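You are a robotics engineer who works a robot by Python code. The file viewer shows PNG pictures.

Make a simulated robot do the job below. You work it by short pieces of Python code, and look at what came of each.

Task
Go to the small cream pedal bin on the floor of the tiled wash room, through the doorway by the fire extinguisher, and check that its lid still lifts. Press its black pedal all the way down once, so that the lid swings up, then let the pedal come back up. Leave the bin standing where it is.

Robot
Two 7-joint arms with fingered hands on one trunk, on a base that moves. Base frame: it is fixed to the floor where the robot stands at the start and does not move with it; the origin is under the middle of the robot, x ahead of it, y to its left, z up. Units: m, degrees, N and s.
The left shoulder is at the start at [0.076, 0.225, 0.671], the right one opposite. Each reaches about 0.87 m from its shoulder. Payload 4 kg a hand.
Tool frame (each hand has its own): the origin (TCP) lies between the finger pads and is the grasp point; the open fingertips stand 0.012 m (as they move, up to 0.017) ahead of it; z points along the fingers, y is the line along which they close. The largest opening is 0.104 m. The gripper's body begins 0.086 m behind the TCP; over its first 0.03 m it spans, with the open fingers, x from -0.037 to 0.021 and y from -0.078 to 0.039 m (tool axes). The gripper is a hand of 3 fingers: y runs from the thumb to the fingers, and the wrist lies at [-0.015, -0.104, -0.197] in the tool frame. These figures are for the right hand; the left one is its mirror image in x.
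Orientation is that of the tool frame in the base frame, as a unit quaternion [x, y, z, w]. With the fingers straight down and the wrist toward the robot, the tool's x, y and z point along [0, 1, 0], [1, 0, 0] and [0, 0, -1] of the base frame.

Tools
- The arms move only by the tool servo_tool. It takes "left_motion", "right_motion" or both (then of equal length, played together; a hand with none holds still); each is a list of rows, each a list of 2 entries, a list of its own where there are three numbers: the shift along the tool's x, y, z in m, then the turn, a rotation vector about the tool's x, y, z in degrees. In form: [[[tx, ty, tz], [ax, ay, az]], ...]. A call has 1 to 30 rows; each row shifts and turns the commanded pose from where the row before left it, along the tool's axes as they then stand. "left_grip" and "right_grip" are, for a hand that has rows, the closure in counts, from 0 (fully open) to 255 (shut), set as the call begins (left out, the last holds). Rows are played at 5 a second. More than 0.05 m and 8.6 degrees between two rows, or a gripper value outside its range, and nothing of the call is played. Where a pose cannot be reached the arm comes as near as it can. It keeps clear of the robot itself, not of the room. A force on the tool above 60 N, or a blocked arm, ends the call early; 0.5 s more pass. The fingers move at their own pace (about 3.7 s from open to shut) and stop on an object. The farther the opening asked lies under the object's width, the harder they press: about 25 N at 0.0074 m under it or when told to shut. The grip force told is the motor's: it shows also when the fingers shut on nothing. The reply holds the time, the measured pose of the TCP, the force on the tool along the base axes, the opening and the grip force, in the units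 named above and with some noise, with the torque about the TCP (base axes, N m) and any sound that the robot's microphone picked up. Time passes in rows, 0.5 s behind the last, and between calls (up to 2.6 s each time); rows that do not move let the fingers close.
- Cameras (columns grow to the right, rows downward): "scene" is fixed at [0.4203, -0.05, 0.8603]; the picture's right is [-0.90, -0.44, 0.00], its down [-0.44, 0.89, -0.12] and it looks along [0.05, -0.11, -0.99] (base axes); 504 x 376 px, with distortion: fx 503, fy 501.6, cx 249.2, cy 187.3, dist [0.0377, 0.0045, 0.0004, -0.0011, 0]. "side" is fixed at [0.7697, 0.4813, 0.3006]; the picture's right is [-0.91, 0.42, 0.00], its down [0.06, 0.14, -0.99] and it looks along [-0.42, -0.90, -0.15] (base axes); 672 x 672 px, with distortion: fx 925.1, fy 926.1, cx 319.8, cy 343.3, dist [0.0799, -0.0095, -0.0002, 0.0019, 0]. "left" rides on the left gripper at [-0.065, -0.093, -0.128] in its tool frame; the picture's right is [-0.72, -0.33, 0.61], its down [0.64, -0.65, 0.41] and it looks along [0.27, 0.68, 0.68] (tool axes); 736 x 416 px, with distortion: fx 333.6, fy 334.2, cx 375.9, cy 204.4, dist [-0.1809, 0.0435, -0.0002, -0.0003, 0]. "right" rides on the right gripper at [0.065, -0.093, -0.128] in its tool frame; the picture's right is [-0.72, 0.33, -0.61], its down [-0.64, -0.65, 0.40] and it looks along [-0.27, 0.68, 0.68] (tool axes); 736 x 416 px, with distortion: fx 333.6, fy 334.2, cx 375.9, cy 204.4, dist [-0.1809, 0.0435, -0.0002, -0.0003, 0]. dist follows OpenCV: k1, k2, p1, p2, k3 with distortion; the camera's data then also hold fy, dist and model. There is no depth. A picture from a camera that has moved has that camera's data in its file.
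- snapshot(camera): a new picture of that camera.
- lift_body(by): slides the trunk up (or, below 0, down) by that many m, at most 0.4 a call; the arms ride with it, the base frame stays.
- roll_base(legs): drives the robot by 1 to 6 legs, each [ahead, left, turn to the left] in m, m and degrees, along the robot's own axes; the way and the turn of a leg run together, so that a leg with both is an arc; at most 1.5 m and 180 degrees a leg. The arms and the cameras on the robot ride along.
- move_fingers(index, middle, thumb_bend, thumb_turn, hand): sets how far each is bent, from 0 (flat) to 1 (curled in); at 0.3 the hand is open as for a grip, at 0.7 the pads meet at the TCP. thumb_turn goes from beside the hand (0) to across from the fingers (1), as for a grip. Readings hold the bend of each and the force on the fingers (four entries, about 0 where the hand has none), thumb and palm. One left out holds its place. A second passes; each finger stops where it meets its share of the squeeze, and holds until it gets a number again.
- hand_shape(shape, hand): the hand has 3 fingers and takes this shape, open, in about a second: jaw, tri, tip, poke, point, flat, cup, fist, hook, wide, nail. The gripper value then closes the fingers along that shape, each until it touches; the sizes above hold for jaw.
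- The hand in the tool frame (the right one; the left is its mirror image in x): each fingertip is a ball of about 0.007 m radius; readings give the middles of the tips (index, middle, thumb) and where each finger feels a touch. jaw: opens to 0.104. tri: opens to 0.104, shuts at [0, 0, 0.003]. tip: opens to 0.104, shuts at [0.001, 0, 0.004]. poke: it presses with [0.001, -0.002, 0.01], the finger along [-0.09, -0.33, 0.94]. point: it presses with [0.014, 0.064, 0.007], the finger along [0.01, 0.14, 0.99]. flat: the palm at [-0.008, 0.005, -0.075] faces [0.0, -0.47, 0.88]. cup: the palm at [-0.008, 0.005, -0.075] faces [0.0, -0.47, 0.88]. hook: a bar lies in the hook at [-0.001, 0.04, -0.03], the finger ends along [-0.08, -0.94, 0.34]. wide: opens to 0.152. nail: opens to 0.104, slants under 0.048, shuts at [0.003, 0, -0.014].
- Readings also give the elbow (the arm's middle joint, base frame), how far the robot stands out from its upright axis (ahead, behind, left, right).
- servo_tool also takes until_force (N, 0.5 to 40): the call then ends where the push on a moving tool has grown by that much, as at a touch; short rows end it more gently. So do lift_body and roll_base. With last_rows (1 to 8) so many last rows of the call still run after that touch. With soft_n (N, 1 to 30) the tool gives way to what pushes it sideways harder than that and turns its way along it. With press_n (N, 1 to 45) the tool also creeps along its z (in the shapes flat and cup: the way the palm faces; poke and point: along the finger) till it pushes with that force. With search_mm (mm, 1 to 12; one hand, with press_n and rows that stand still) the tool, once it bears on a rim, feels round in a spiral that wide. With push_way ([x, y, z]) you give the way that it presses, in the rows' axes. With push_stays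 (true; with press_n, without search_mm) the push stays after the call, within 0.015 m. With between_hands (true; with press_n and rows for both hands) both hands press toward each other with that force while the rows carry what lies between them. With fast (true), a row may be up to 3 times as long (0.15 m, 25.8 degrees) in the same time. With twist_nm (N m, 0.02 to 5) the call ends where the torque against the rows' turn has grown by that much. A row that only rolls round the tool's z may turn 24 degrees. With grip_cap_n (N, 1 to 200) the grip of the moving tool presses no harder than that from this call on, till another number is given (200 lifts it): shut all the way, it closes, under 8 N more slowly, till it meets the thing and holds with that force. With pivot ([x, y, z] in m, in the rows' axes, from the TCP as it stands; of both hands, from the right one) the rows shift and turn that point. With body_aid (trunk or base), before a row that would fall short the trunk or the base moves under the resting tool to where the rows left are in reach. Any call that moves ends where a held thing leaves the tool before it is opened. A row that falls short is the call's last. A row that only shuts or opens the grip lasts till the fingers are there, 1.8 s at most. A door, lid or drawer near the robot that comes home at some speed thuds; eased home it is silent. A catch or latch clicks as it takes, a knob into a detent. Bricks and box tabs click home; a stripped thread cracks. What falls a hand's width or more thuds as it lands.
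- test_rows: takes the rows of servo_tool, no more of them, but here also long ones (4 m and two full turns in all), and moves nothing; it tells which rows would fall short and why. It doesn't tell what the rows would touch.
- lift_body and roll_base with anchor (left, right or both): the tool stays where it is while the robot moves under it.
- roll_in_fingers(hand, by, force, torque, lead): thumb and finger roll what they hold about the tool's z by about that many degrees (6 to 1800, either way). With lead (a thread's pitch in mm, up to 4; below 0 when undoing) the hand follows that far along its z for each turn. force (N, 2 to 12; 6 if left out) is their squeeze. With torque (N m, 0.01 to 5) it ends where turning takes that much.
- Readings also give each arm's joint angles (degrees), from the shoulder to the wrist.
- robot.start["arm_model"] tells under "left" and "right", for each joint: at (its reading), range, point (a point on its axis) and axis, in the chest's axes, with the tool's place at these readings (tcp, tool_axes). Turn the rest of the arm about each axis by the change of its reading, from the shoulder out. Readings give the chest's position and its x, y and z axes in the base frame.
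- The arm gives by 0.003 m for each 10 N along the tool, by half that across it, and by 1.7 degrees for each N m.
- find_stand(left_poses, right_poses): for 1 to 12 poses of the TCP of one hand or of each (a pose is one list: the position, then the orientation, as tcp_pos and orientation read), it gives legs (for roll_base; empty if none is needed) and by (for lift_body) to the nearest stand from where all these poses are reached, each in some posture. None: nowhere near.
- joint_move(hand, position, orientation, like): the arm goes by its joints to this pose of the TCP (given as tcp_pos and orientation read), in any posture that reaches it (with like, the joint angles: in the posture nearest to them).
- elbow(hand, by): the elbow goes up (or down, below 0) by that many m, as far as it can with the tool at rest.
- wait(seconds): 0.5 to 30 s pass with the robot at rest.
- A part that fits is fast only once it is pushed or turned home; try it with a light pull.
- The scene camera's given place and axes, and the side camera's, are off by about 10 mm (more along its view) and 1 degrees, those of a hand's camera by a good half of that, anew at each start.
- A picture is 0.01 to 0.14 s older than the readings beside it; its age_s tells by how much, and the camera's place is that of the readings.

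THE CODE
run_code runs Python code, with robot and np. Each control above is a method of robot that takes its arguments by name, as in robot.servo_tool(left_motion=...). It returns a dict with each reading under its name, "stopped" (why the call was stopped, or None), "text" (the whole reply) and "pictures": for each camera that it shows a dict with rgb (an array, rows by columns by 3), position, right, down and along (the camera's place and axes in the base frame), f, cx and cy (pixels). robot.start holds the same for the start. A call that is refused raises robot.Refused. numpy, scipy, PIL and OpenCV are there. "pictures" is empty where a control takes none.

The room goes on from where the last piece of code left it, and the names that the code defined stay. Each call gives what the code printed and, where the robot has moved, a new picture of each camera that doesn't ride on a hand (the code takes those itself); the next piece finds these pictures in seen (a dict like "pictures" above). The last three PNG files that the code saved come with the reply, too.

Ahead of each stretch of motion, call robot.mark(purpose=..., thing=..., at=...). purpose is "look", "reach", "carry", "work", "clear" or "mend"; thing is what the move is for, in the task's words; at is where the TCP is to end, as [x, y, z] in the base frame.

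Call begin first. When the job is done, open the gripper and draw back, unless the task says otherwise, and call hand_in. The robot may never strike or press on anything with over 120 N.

Request:
begin()

```text
The code runs in /workdir/runs/start0.
time_s: 0.0
left_tcp_pos: [0.5282, 0.0652, 0.3166]
left_orientation: [0.706, 0.708, 0.0, -0.001]
left_ft_force: [0.9, -0.8, -0.9]
left_wrist_torque: [-0.01, 0.04, -0.04]
left_gripper_width: 0.1038
left_finger_force: 0.0
left_shape: jaw
left_bend: [0.3, 0.3, 0.3, 0.97]
left_finger forces: [0.0, 0.0, 0.0, 0.0, 0.0, 0.0]
left_fingertips: [[-0.006, 0.0581, 0.0032], [0.0108, 0.0591, 0.0035], [0.0, -0.0594, 0.0022]]
left_joint angles: [16.8, 9.3, -27.2, 112.1, -3.8, -90.6, 32.9]
left_elbow: [0.1937, 0.2535, 0.3726]
right_tcp_pos: [0.3492, -0.2687, 0.3053]
right_orientation: [0.707, 0.707, -0.001, -0.001]
right_ft_force: [0.1, 0.7, -0.3]
right_wrist_torque: [-0.03, 0.01, -0.02]
right_gripper_width: 0.1038
right_finger_force: 0.0
right_shape: jaw
right_bend: [0.3, 0.3, 0.3, 0.97]
right_finger forces: [0.0, 0.0, 0.0, 0.0, 0.0, 0.0]
right_fingertips: [[0.0061, 0.0579, 0.0035], [-0.0109, 0.0588, 0.0047], [-0.0003, -0.059, 0.0021]]
right_joint angles: [-20.6, 60.9, -16.3, 143.7, 16.7, -66.6, 51.3]
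right_elbow: [0.0052, -0.4996, 0.5103]
trunk travel left (down, up): [-0.086, 0.854]
robot x, y, heading: [0.0015, 0.0001, 0.2]
stands out: [0.604, 0.345, 0.323, 0.579]
chest position: [0.0015, -0.0012, 0.6716]
chest axes: [[1.0, 0.0, -0.0014], [0.0, 1.0, 0.0012], [0.0014, -0.0012, 1.0]]
at 0 s; pictures: scene, side
```

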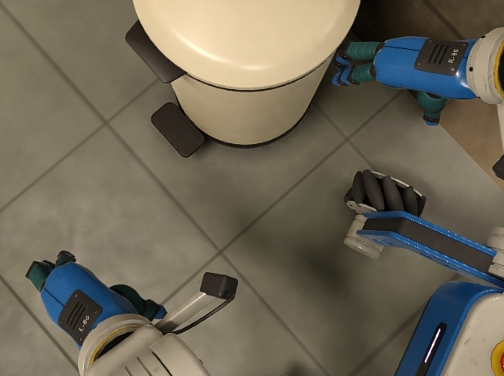

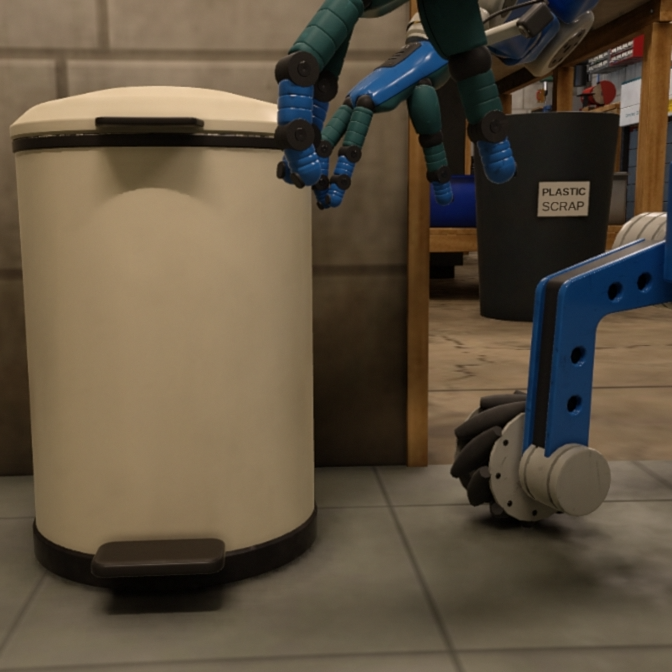

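```python
import cv2, json
from PIL import Image
print(robot.start.keys())
print(robot.start['arm_model'])
P={}
for c in ['scene','side','left','right']:
    r=robot.snapshot(camera=c)
    p=r['pictures'][c]; P[c]=p
    print(c,{k:v for k,v in p.items() if k!='rgb'})
Image.fromarray(P['scene']['rgb']).resize((1512,1128),Image.LANCZOS).save('scene.png')
Image.fromarray(P['left']['rgb']).resize((1472,832),Image.LANCZOS).save('left.png')
Image.fromarray(P['right']['rgb']).resize((1472,832),Image.LANCZOS).save('right.png')
```

```text
dict_keys(['stopped', 'text', 'time_s', 'left_tcp_pos', 'left_orientation', 'left_ft_force', 'left_wrist_torque', 'left_gripper_width', 'left_finger_force', 'left_shape', 'left_bend', 'left_finger forces', 'left_fingertips', 'left_joint angles', 'left_elbow', 'right_tcp_pos', 'right_orientation', 'right_ft_force', 'right_wrist_torque', 'right_gripper_width', 'right_finger_force', 'right_shape', 'right_bend', 'right_finger forces', 'right_fingertips', 'right_joint angles', 'right_elbow', 'trunk travel left (down, up)', 'robot x, y, heading', 'stands out', 'chest position', 'chest axes', 'pictures', 'arm_model'])
{'left': {'at': [16.84, 9.26, -27.19, 112.15, -3.76, -90.64, 32.93], 'range': [[-66.0, 170.0], [-23.0, 147.0], [-147.0, 147.0], [2.0, 144.0], [-164.0, 164.0], [-115.0, 115.0], [-172.0, 172.0]], 'point': [[0.069, 0.1558, -0.0007], [0.075, 0.2255, 0.0001], [0.1027, 0.2397, -0.0908], [0.1923, 0.2568, -0.2976], [0.2776, 0.1994, -0.2691], [0.4218, 0.0813, -0.1568], [0.455, 0.0812, -0.2007]], 'axis': [[0.0004, -0.9557, -0.2944], [0.9567, -0.0853, 0.2782], [-0.2883, -0.1472, 0.9462], [-0.4725, -0.8376, -0.2743], [-0.6627, 0.5428, -0.5159], [-0.4334, -0.8398, -0.3268], [-0.6033, 0.001, 0.7975]], 'slides': [False, False, False, False, False, False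, False], 'tcp': [0.5266, 0.0659, -0.3538], 'tool_axes': [[-0.0001, 1.0, -0.0013], [1.0, 0.0001, 0.0018], [0.0018, -0.0013, -1.0]]}, 'right': {'at': [-20.56, 60.87, -16.32, 143.67, 16.71, -66.6, 51.32], 'range': [[-66.0, 170.0], [-23.0, 147.0], [-147.0, 147.0], [2.0, 144.0], [-164.0, 164.0], [-115.0, 115.0], [-172.0, 172.0]], 'point': [[0.069, -0.1542, -0.0004], [0.0618, -0.2238, 0.001], [0.0375, -0.3064, -0.0415], [0.0057, -0.498, -0.1571], [0.0926, -0.4389, -0.1756], [0.2441, -0.2828, -0.1695], [0.2773, -0.2829, -0.2134]], 'axis': [[-0.0004, -0.955, 0.2966], [-0.9368, 0.1042, 0.334], [-0.2533, -0.8604, -0.4421], [0.4948, -0.508, 0.705], [0.6965, 0.717, 0.0278], [0.6233, -0.6238, 0.4716], [0.6028, -0.0008, -0.7979]], 'slides': [False, False, False, False, False, False, False], 'tcp': [0.3488, -0.268, -0.3667], 'tool_axes': [[-0.0007, 1.0, -0.0015], [1.0, 0.0007, 0.0013], [0.0013, -0.0015, -1.0]]}}
scene {'position': array([ 0.4203, -0.05  ,  0.8603]), 'right': array([-0.8981, -0.4399,  0.    ]), 'down': array([-0.4367,  0.8916, -0.1197]), 'along': array([ 0.0527, -0.1075, -0.9928]), 'f': 503.0, 'cx': 249.2, 'cy': 187.3, 'fy': 501.6, 'dist': array([ 0.0377,  0.0045,  0.0004, -0.0011,  0.    ]), 'model': 'radial', 'age_s': 0.027}
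side {'position': array([0.7697, 0.4813, 0.3006]), 'right': array([-0.9068,  0.4215,  0.    ]), 'down': array([ 0.0648,  0.1394, -0.9881]), 'along': array([-0.4165, -0.896 , -0.1537]), 'f': 925.1, 'cx': 319.8, 'cy': 343.3, 'fy': 926.1, 'dist': array([ 0.0799, -0.0095, -0.0002,  0.0019,  0.    ]), 'model': 'radial', 'age_s': 0.038}
left {'position': array([0.4347, 0.0006, 0.4463]), 'right': array([-0.3257, -0.7187, -0.6142]), 'down': array([-0.6536,  0.6406, -0.403 ]), 'along': array([ 0.6832,  0.2702, -0.6785]), 'f': 333.6, 'cx': 375.9, 'cy': 204.4, 'fy': 334.2, 'dist': array([-0.1809,  0.0435, -0.0002, -0.0003,  0.    ]), 'model': 'radial', 'age_s': 0.033}
right {'position': array([ 0.255 , -0.2036,  0.4322]), 'right': array([ 0.3268, -0.7202,  0.6119]), 'down': array([-0.6533, -0.6401, -0.4045]), 'along': array([ 0.683 , -0.2676, -0.6797]), 'f': 333.6, 'cx': 375.9, 'cy': 204.4, 'fy': 334.2, 'dist': array([-0.1809,  0.0435, -0.0002, -0.0003,  0.    ]), 'model': 'radial', 'age_s': 0.016}
at 0 s; pictures: scene.png, left.png, right.png
```

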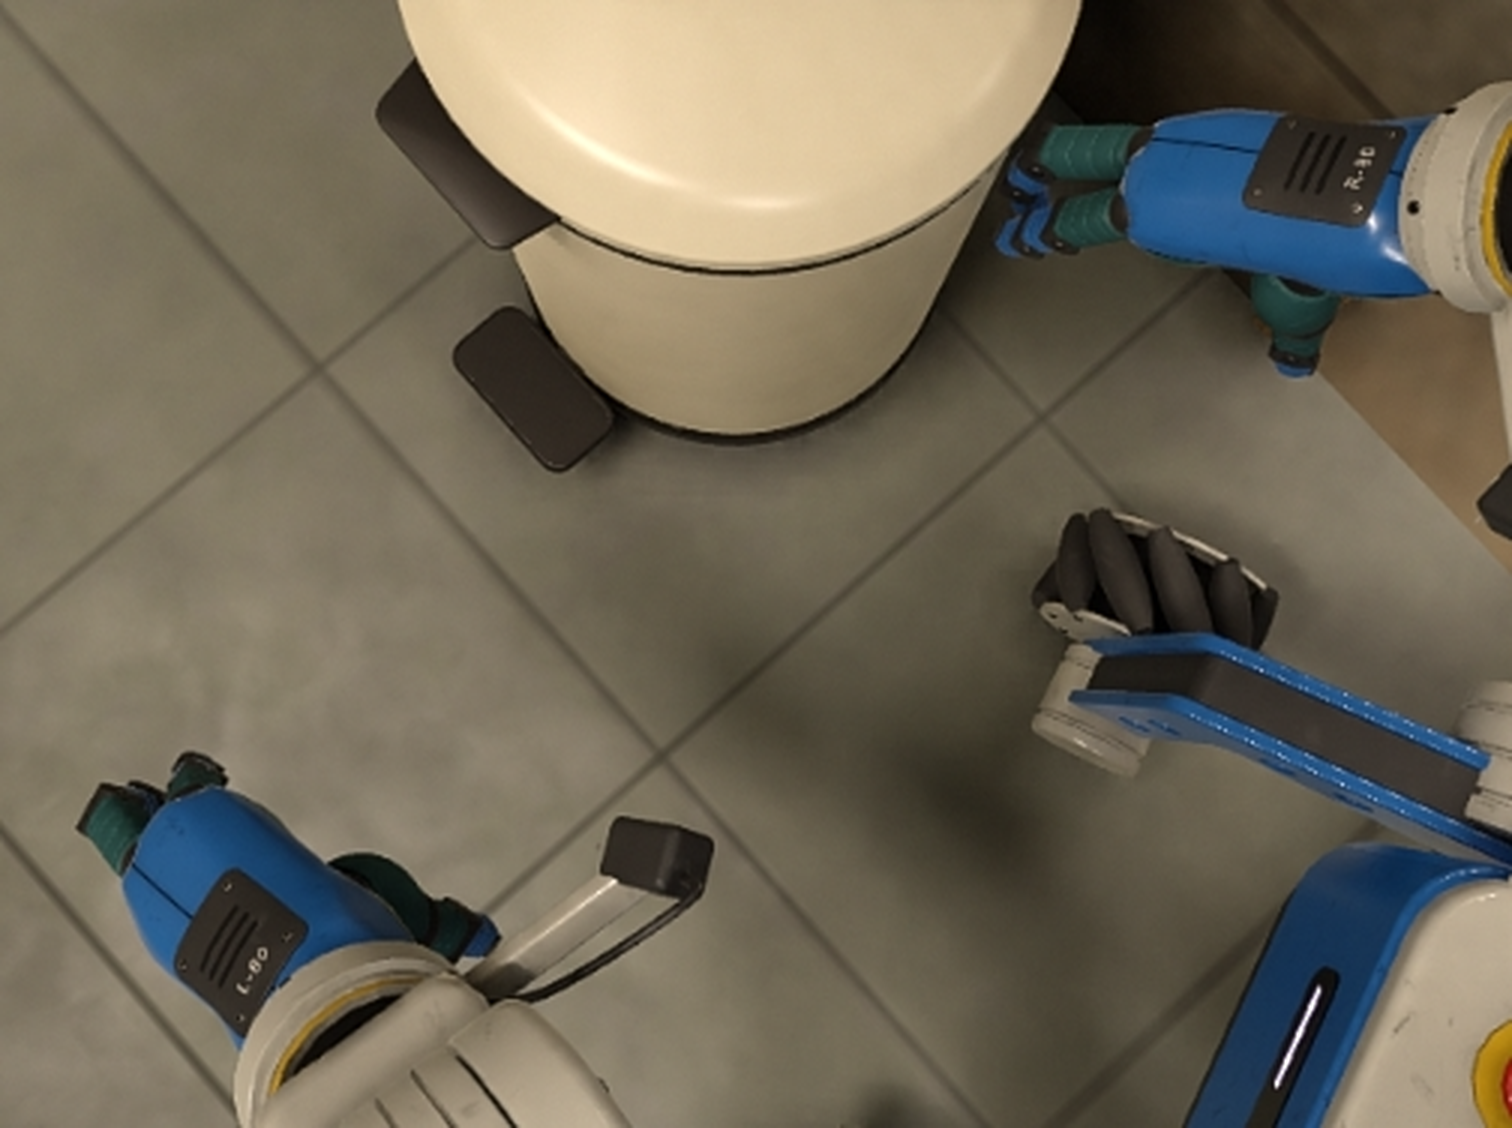

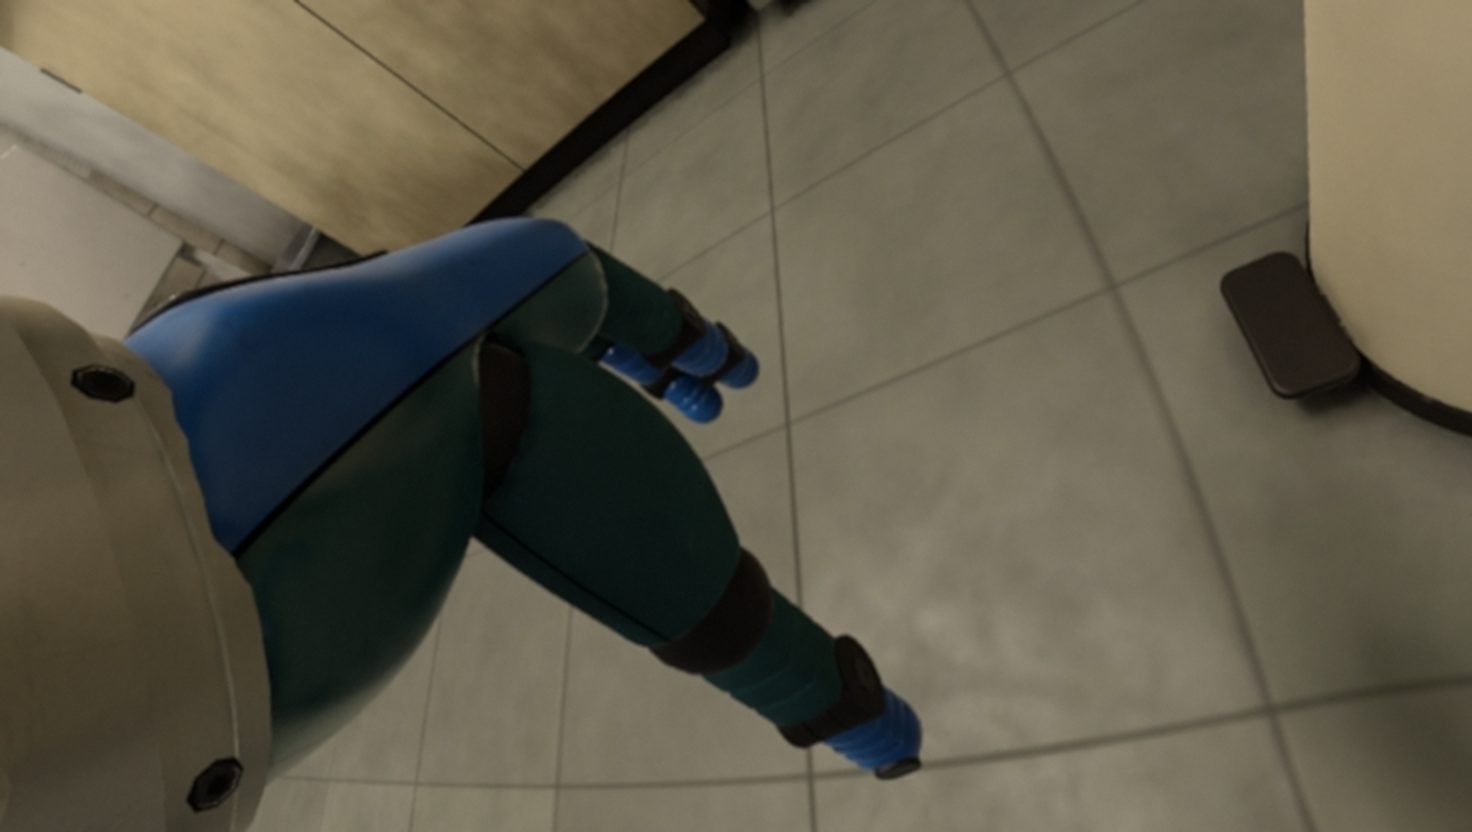

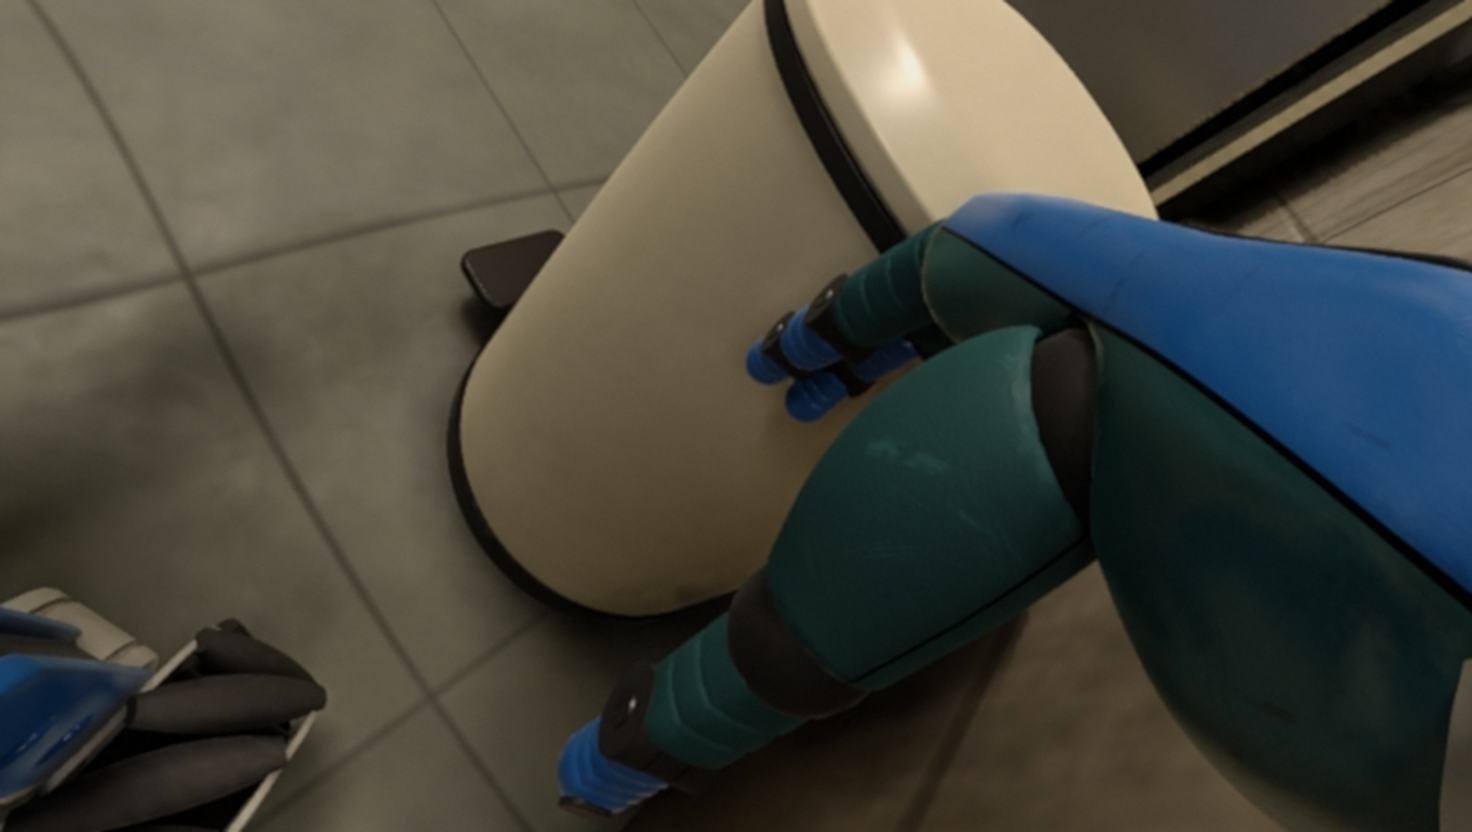

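```python
def crop(c,x0,y0,x1,y1,s,PP=None,g=0.6):
    im=(PP or P)[c]['rgb'][y0:y1,x0:x1].astype(float)/255
    im=(im**g*255).astype(np.uint8)
    return Image.fromarray(im).resize(((x1-x0)*s,(y1-y0)*s),Image.BICUBIC)
crop('scene',110,10,230,170,7).save('a.png')
crop('side',20,490,330,630,4).save('b.png')
crop('left',590,100,736,230,7).save('c.png')
```

```text
at 0 s; pictures: a.png, b.png, c.png
```

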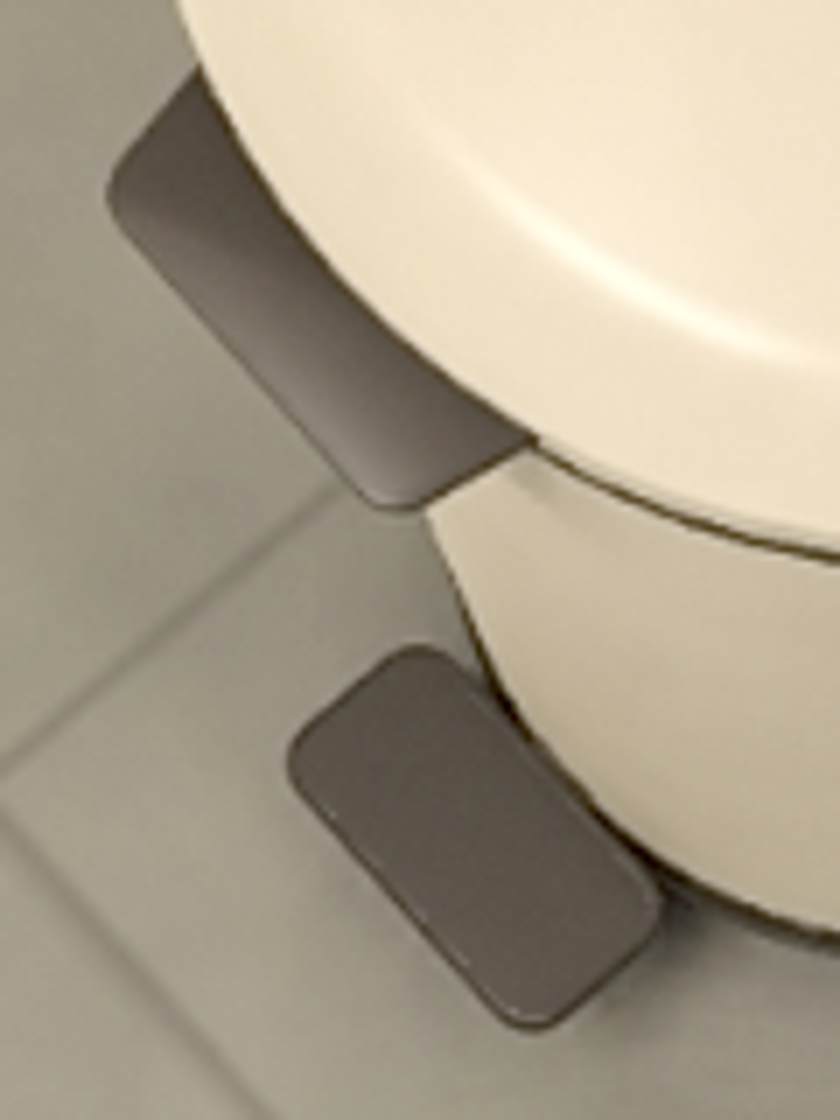

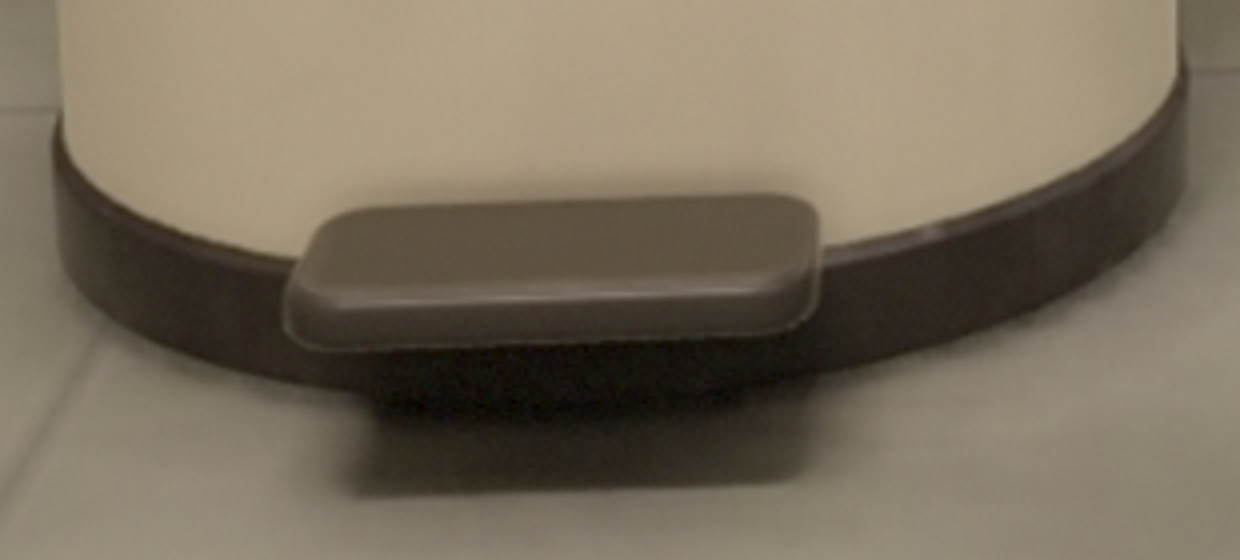

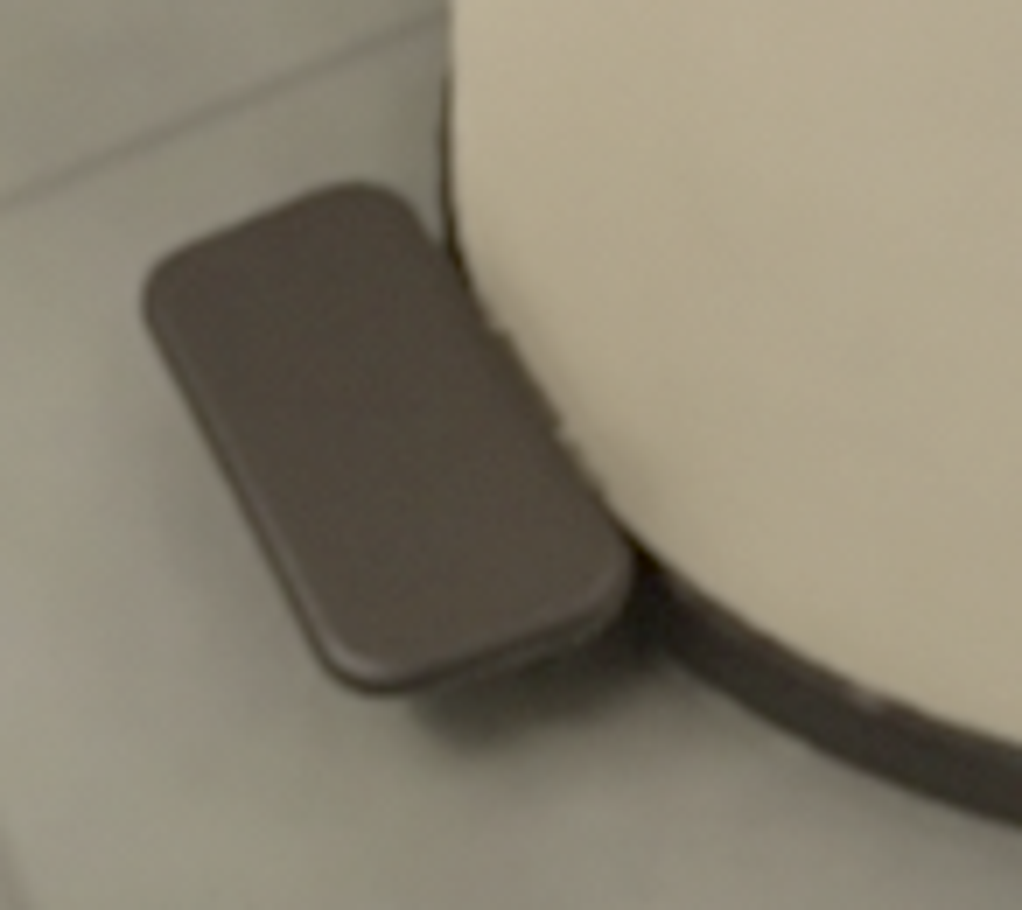

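```python
from scipy.spatial.transform import Rotation as Rot
def KK(p): return np.array([[p['f'],0,p['cx']],[0,p['fy'],p['cy']],[0,0,1.]])
def RR(p):
    M=np.array([p['right'],p['down'],p['along']]).T
    u,s,vt=np.linalg.svd(M); return u@vt
def ray(p,uv):
    n=cv2.undistortPointsIter(np.array([[uv]],float),KK(p),np.array(p['dist']),None,None,(3,100,1e-9))[0,0]
    d=RR(p)@np.array([n[0],n[1],1]); return np.array(p['position']),d/np.linalg.norm(d)
def proj(p,X):
    X=np.atleast_2d(X); Xc=(X-p['position'])@RR(p)
    return cv2.projectPoints(Xc,np.zeros(3),np.zeros(3),KK(p),np.array(p['dist']))[0][:,0]
def tri(obs):
    A=np.zeros((3,3));b=np.zeros(3);rs=[ray(p,uv) for p,uv in obs]
    for o,d in rs:
        M=np.eye(3)-np.outer(d,d);A+=M;b+=M@o
    X=np.linalg.solve(A,b)
    return X,[round(float(np.linalg.norm(np.cross(X-o,d))),4) for o,d in rs]
def onz(p,uv,z):
    o,d=ray(p,uv);return o+d*(z-o[2])/d[2]
sc=lambda u,v:(110+(u+.5)/7-.5,10+(v+.5)/7-.5)
sd=lambda u,v:(20+(u+.5)/4-.5,490+(v+.5)/4-.5)
lf=lambda u,v:(590+(u+.5)/7-.5,100+(v+.5)/7-.5)
np.set_printoptions(precision=4,suppress=True)
# virtual corners
C={'front_far':(sc(268,752),sd(272,300),lf(125,270)),
   'front_near':(sc(528,1052),sd(812,282),lf(350,700)),
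   'back_near':(sc(682,915),sd(820,191),lf(648,582)),
   'back_far':(sc(425,622),sd(328,208),lf(388,158)),
   'mid':(sc(474,836),sd(560,245),lf(380,425))}
for k,(a,b,c) in C.items():
    print(k,tri([(P['scene'],a),(P['side'],b),(P['left'],c)]),tri([(P['scene'],a),(P['side'],b)]),tri([(P['side'],b),(P['left'],c)]))
print('tab far',tri([(P['scene'],sc(92,190)),(P['side'],(95,120))]))
print('tab near',tri([(P['scene'],sc(390,530)),(P['side'],(199,120))]))
# floor crossings
for n,s,l,r in [('A',(320/3,368/3),(1113/2,285/2),(187/2,276/2)),('B',(661/3,757/3),(1271/2,709/2),None),('C',(1042/3,416/3),None,(431/2,695/2))]:
    print(n,onz(P['scene'],s,0),None if l is None else onz(P['left'],l,0),None if r is None else onz(P['right'],r,0))
# fingertips
for h in ['left','right']:
    R=Rot.from_quat(robot.start[h+'_orientation']).as_matrix()
    tips=np.array(robot.start[h+'_fingertips'])@R.T+robot.start[h+'_tcp_pos']
    for c in ['scene','side',h]: print(h,c,proj(P[c],tips).round(1).tolist())
```

```text
front_far (array([ 0.658 , -0.1655,  0.042 ]), [0.0097, 0.0053, 0.0053]) (array([ 0.6592, -0.1679,  0.0436]), [0.0073, 0.0073]) (array([ 0.6533, -0.1603,  0.0433]), [0.0002, 0.0002])
front_near (array([ 0.57  , -0.1285,  0.044 ]), [0.0093, 0.0059, 0.0036]) (array([ 0.5712, -0.1297,  0.045 ]), [0.0076, 0.0076]) (array([ 0.5658, -0.1251,  0.0446]), [0.001, 0.001])
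back_near (array([ 0.5532, -0.1737,  0.043 ]), [0.0088, 0.0062, 0.003]) (array([ 0.5538, -0.1751,  0.0437]), [0.0074, 0.0074]) (array([ 0.5495, -0.1695,  0.0441]), [0.0015, 0.0015])
back_far (array([ 0.6396, -0.2106,  0.0409]), [0.0095, 0.0062, 0.0042]) (array([ 0.6404, -0.2125,  0.0423]), [0.0077, 0.0077]) (array([ 0.6351, -0.2053,  0.0423]), [0.0008, 0.0008])
mid (array([ 0.6046, -0.1695,  0.0417]), [0.01, 0.0053, 0.0051]) (array([ 0.6062, -0.1708,  0.0435]), [0.0075, 0.0075]) (array([ 0.5999, -0.1656,  0.0424]), [0.0002, 0.0002])
tab far (array([ 0.6331, -0.1887,  0.3551]), [0.0021, 0.0021])
tab near (array([ 0.5681, -0.1609,  0.356 ]), [0.0035, 0.0035])
A [ 0.739  -0.1361  0.    ] [ 0.7269 -0.1262  0.    ] [0.4415 0.0101 0.    ]
B [ 0.4609 -0.0217  0.    ] [ 0.4472 -0.0144  0.    ] None
C [ 0.3501 -0.2951  0.    ] None [ 0.3313 -0.2726  0.    ]
left scene [[64.1, 272.0], [55.7, 286.0], [159.7, 326.3]]
left side [[296.2, 172.4], [308.5, 172.1], [502.7, 171.9]]
left left [[360.1, 191.9], [341.6, 208.1], [432.8, 379.1]]
right scene [[341.3, 85.4], [346.6, 72.5], [438.3, 123.8]]
right side [[337.1, 197.7], [327.9, 199.1], [446.2, 195.7]]
right right [[395.6, 190.3], [413.3, 207.5], [326.4, 378.1]]
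at 0 s; pictures: none, as the robot has not moved
```

```python
crop('side',260,110,540,230,5).save('a.png')
A=Image.new('RGB',(1440,960))
A.paste(crop('left',320,160,400,220,8),(0,0));A.paste(crop('left',400,335,480,395,8),(720,0))
A.paste(crop('right',360,160,440,220,8),(0,480));A.paste(crop('right',265,350,345,410,8),(720,480));A.save('b.png')
A=Image.new('RGB',(1440,960))
A.paste(crop('scene',315,45,375,95,9),(0,0));A.paste(crop('scene',405,85,465,135,9),(720,0))
A.paste(crop('scene',20,240,80,290,9),(0,480));A.paste(crop('scene',120,280,180,330,9),(720,480));A.save('c.png')
```

```text
at 0 s; pictures: a.png, b.png, c.png
```

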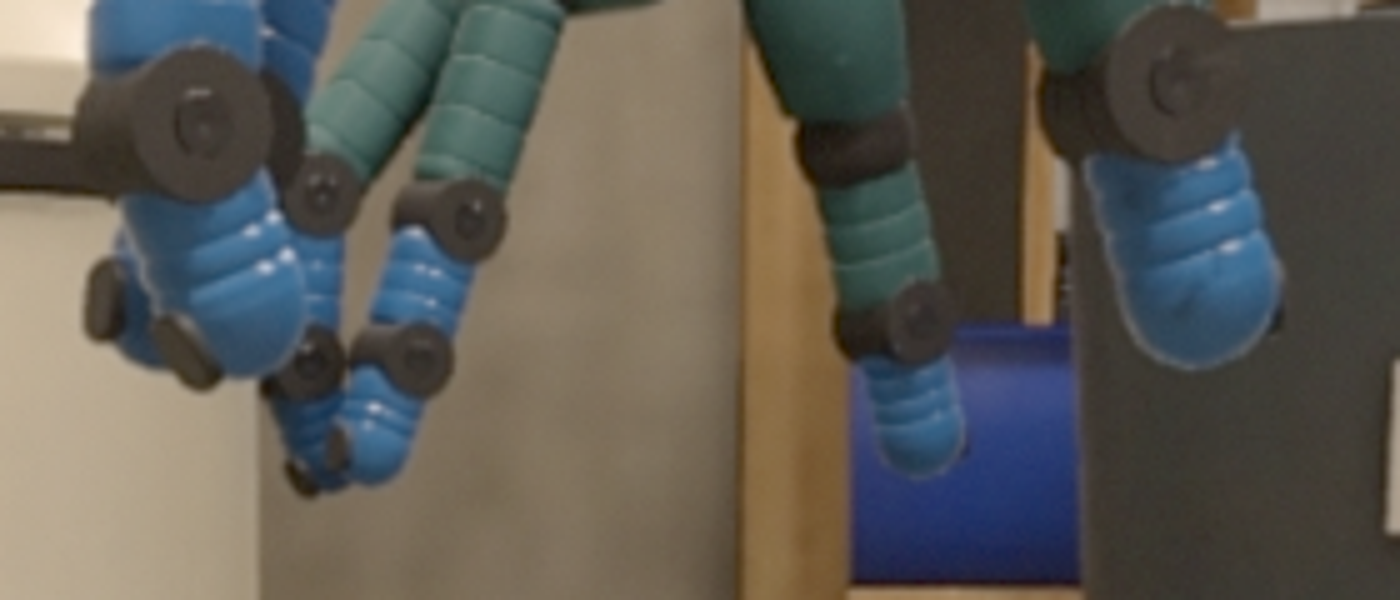

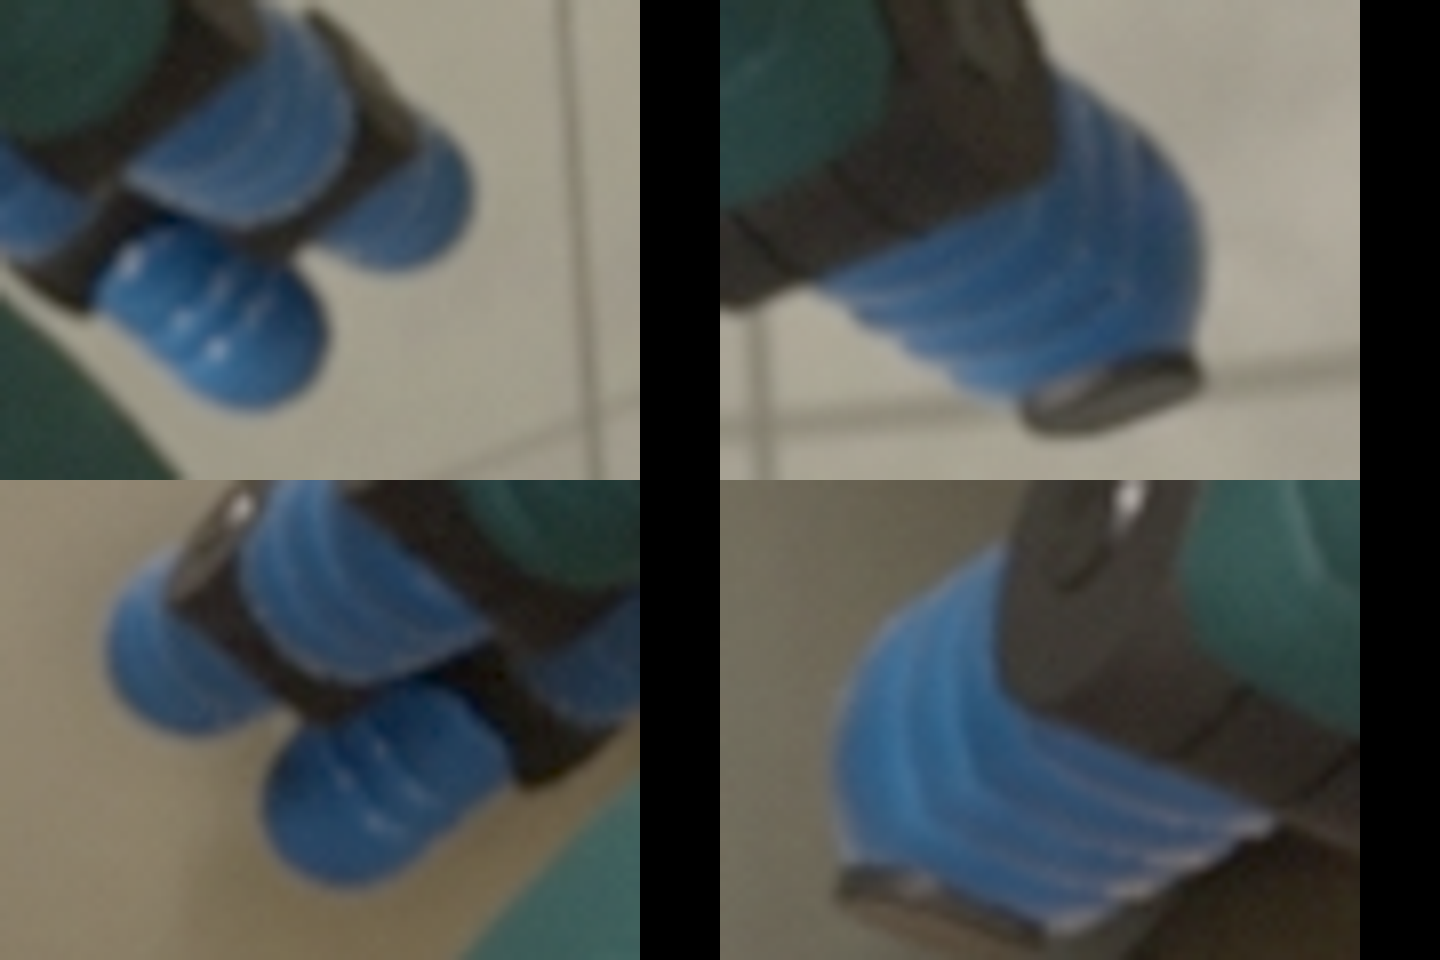

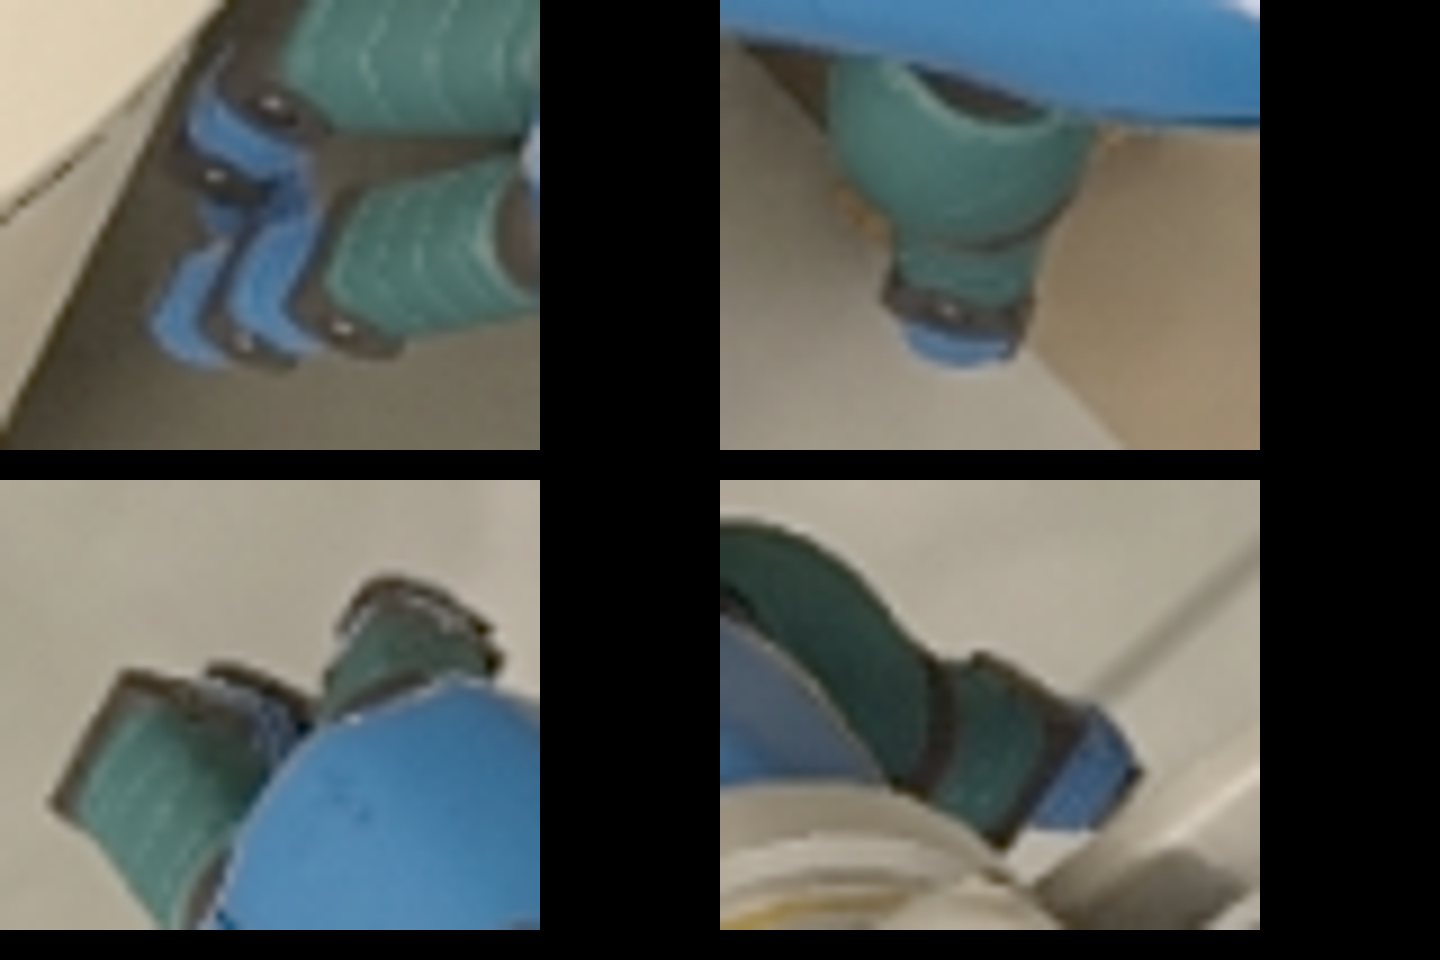

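```python
from scipy.optimize import least_squares
def cp(x0,y0,s,u,v): return (x0+(u+.5)/s-.5,y0+(v+.5)/s-.5)
T={}
for h in ['left','right']:
    R=Rot.from_quat(robot.start[h+'_orientation']).as_matrix()
    T[h]=np.array(robot.start[h+'_fingertips'])@R.T+robot.start[h+'_tcp_pos']
known=[('side',T['left'][1],cp(260,110,5,237,310),2.5),('side',T['left'][0],cp(260,110,5,172,302),3),('side',T['left'][2],cp(260,110,5,1200,292),2.5),
('side',T['right'][0],cp(260,110,5,368,447),1.5),('side',T['right'][1],cp(260,110,5,325,452),2),('side',T['right'][2],cp(260,110,5,920,433),1.5),
('left',T['left'][0],cp(320,160,8,393,190),2),('left',T['left'][1],cp(320,160,8,250,333),2),('left',T['left'][2],cp(400,335,8,1085-720,290),4),
('right',T['right'][0],cp(360,160,8,190,655-480),2),('right',T['right'][1],cp(360,160,8,345,805-480),2),('right',T['right'][2],cp(265,350,8,955-720,800-480),4),
('scene',T['right'][0],cp(315,45,9,205,315),1.5),('scene',T['right'][2],cp(405,85,9,960-720,312),1.5),('scene',T['left'][2],cp(120,280,9,1075-720,772-480),2)]
pts={k:[('scene',a),('side',b),('left',c)] for k,(a,b,c) in C.items()}
pts['front_near'].append(('right',(494/2,314/2)))
pts['front_far'].append(('right',(455/2,250/2))) if False else None
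pts['front_near'].pop()
pts['front_near'].append(('right',(455/2,250/2)))
pts['tab_far']=[('scene',sc(92,190)),('side',(95,120))]
pts['tab_near']=[('scene',sc(390,530)),('side',(199,120))]
pts['fA']=[('scene',cp(0,0,3,320,368)),('left',cp(0,0,2,1113,285))]
pts['fB']=[('scene',cp(0,0,3,661,757)),('left',cp(0,0,2,1271,709)),('right',cp(0,0,2,187,276))]
pts['fC']=[('scene',cp(0,0,3,1042,416)),('right',cp(0,0,2,431,695)),('side',(389,505))]
pts['fB'].append(('side',(452,652)))
cams=['scene','side','left','right'];names=list(pts)
def adj(p,v):
    q=dict(p);R=Rot.from_rotvec(v[3:]).as_matrix()@RR(p)
    q['position']=p['position']+v[:3];q['right'],q['down'],q['along']=R.T;return q
def res(x):
    Q={c:adj(P[c],x[6*i:6*i+6]) for i,c in enumerate(cams)};r=[]
    for i,c in enumerate(cams):
        k=1 if i<2 else .6
        r+=list(x[6*i:6*i+3]/(.008*k))+list(x[6*i+3:6*i+6]/(np.radians(.8)*k))
    for c,X,uv,s in known: r+=list((proj(Q[c],X)[0]-uv)/s)
    for j,n in enumerate(names):
        X=x[24+3*j:27+3*j]
        for c,uv in pts[n]: r+=list((proj(Q[c],X)[0]-uv)/(1 if n[0]=='f' and len(n)==2 else 2))
        if len(n)==2: r.append(X[2]/.0007)
    return np.array(r)
x0=np.concatenate([np.zeros(24)]+[tri([(P[c],uv) for c,uv in pts[n]])[0] for n in names])
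S=least_squares(res,x0);x=S.x
print(S.cost,len(S.fun),np.abs(S.fun).max());ADJ={c:x[6*i:6*i+6] for i,c in enumerate(cams)}
for c in cams: print(c,ADJ[c][:3],np.degrees(ADJ[c][3:]))
Q={c:adj(P[c],ADJ[c]) for c in cams}
W={n:x[24+3*j:27+3*j] for j,n in enumerate(names)}
for n in W: print(n,W[n])
def circ(p):
    p=np.array(p)[:,:2];s=np.linalg.lstsq(np.c_[2*p,np.ones(len(p))],(p**2).sum(1),rcond=None)[0];return s[:2],np.sqrt(s[2]+s[:2]@s[:2])
print('lid',circ([onz(Q['scene'],cp(0,0,3,*u),.352) for u in [(399,2),(415,58),(480,158),(560,217),(740,268),(900,228),(1000,158),(1060,70),(1081,2)]]))
print('base',circ([onz(Q['scene'],cp(0,0,3,*u),.025) for u in [(545,330),(620,405),(740,434),(850,402),(920,330)]]))
print('wheel',onz(Q['scene'],cp(0,0,3,1035,590),.05),onz(Q['scene'],cp(0,0,3,1033,725),.05))
```

```text
17.386670474098192 115 2.270365837307373
scene [0.0002 0.0016 0.0127] [0.7327 0.9628 0.6629]
side [ 0.0033  0.0044 -0.0024] [-0.3798 -0.3842 -0.2334]
left [-0.0013  0.0065  0.0018] [-0.1211 -0.1022  0.2159]
right [ 0.0099 -0.0109 -0.0056] [-0.4969  0.2493 -0.1575]
front_far [ 0.6558 -0.1557  0.0447]
front_near [ 0.5677 -0.1198  0.045 ]
back_near [ 0.5509 -0.1653  0.044 ]
back_far [ 0.637  -0.2007  0.0435]
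mid [ 0.6023 -0.1608  0.0434]
tab_far [ 0.6318 -0.1807  0.3551]
tab_near [ 0.5661 -0.1539  0.3554]
fA [ 0.7289 -0.1205  0.    ]
fB [ 0.4468 -0.0085 -0.    ]
fC [ 0.3379 -0.2864  0.0004]
lid (array([ 0.5467, -0.303 ]), np.float64(0.1258369620928829))
base (array([ 0.5499, -0.3021]), np.float64(0.12524127277063707))
wheel [ 0.3044 -0.1839  0.05  ] [ 0.2736 -0.1169  0.05  ]
at 0 s; pictures: none, as the robot has not moved
```

```python
from scipy.spatial.transform import Slerp
pc=np.mean([W[k] for k in ['front_far','front_near','back_near','back_far']],0)
t=(W['front_far']-W['front_near']+W['back_far']-W['back_near']);t[2]=0;t/=np.linalg.norm(t)
n=np.array([-t[1],t[0],0]);axis=np.array([.547,-.302,0]);print(pc,t,n,(pc-axis)@n,(pc-axis)@t)
R0=Rot.from_matrix(np.array([[0,1,0],[1,0,0],[0,0,-1.]]).T)
def ori(yaw,pitch,lean): return Rot.from_rotvec(-t*np.radians(lean))*Rot.from_euler('z',yaw,degrees=True)*Rot.from_euler('y',-pitch,degrees=True)*R0
def rows_of(p,R,poses):
    out=[]
    for p1,R1 in poses:
        out.append([R.inv().apply(p1-p).tolist(),np.degrees((R.inv()*R1).as_rotvec()).tolist()]);p,R=p1,R1
    return out
tip=np.array([.001,-.002,.01]);fdir=np.array([-.09,-.33,.94])
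ps=np.array(robot.start['right_tcp_pos']);Rs=Rot.from_quat(robot.start['right_orientation'])
spot=pc+n*.004
for yaw,pitch,lean in [(-25,15,6),(-20,12,6)]:
    Rg=ori(yaw,pitch,lean)
    print(yaw,pitch,lean,'finger',Rg.apply(fdir),'wrist',spot+Rg.apply(np.array([-.015,-.104,-.197])-tip),'cam',spot+Rg.apply(np.array([.065,-.093,-.128])-tip))
    g=lambda z: np.array([spot[0],spot[1],z])-Rg.apply(tip)
    sl=Slerp([0,1],Rot.concatenate([Rs,Rg]))
    poses=[(np.array([.39,-.18,.27]),sl(.3)),(np.array([.49,-.13,.21]),sl(.7))]+[(g(z),Rg) for z in [.14,.11,.085,.06,.04,.025,.01]]
    print(robot.test_rows(right_motion=rows_of(ps,Rs,poses))['text'])
    print(robot.find_stand(right_poses=[list(g(z))+list(Rg.as_quat()) for z in [.08,.01]])['text'])
```

```text
[ 0.6029 -0.1604  0.0443] [ 0.9253 -0.3793  0.    ] [0.3793 0.9253 0.    ] 0.15223359762851163 -0.0020385003968129223
-25 15 6 finger [-0.1456 -0.1453 -0.9789] wrist [ 0.4667 -0.0901  0.2178] cam [ 0.5236 -0.0362  0.1461]
every row is in reach
right fingertips at the last pose, as now bent (base frame): [[0.659, -0.173, 0.031], [0.653, -0.189, 0.032], [0.553, -0.134, 0.001]]
legs: [[0.3, 0.225, 0.0]]
by: 0.0
-20 12 6 finger [-0.1894 -0.1361 -0.9727] wrist [ 0.4719 -0.1052  0.2268] cam [ 0.5201 -0.0453  0.1535]
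every row is in reach
right fingertips at the last pose, as now bent (base frame): [[0.661, -0.169, 0.027], [0.657, -0.186, 0.028], [0.551, -0.138, 0.005]]
legs: [[0.3, 0.225, 0.0]]
by: 0.0
at 0 s; pictures: scene, side
```

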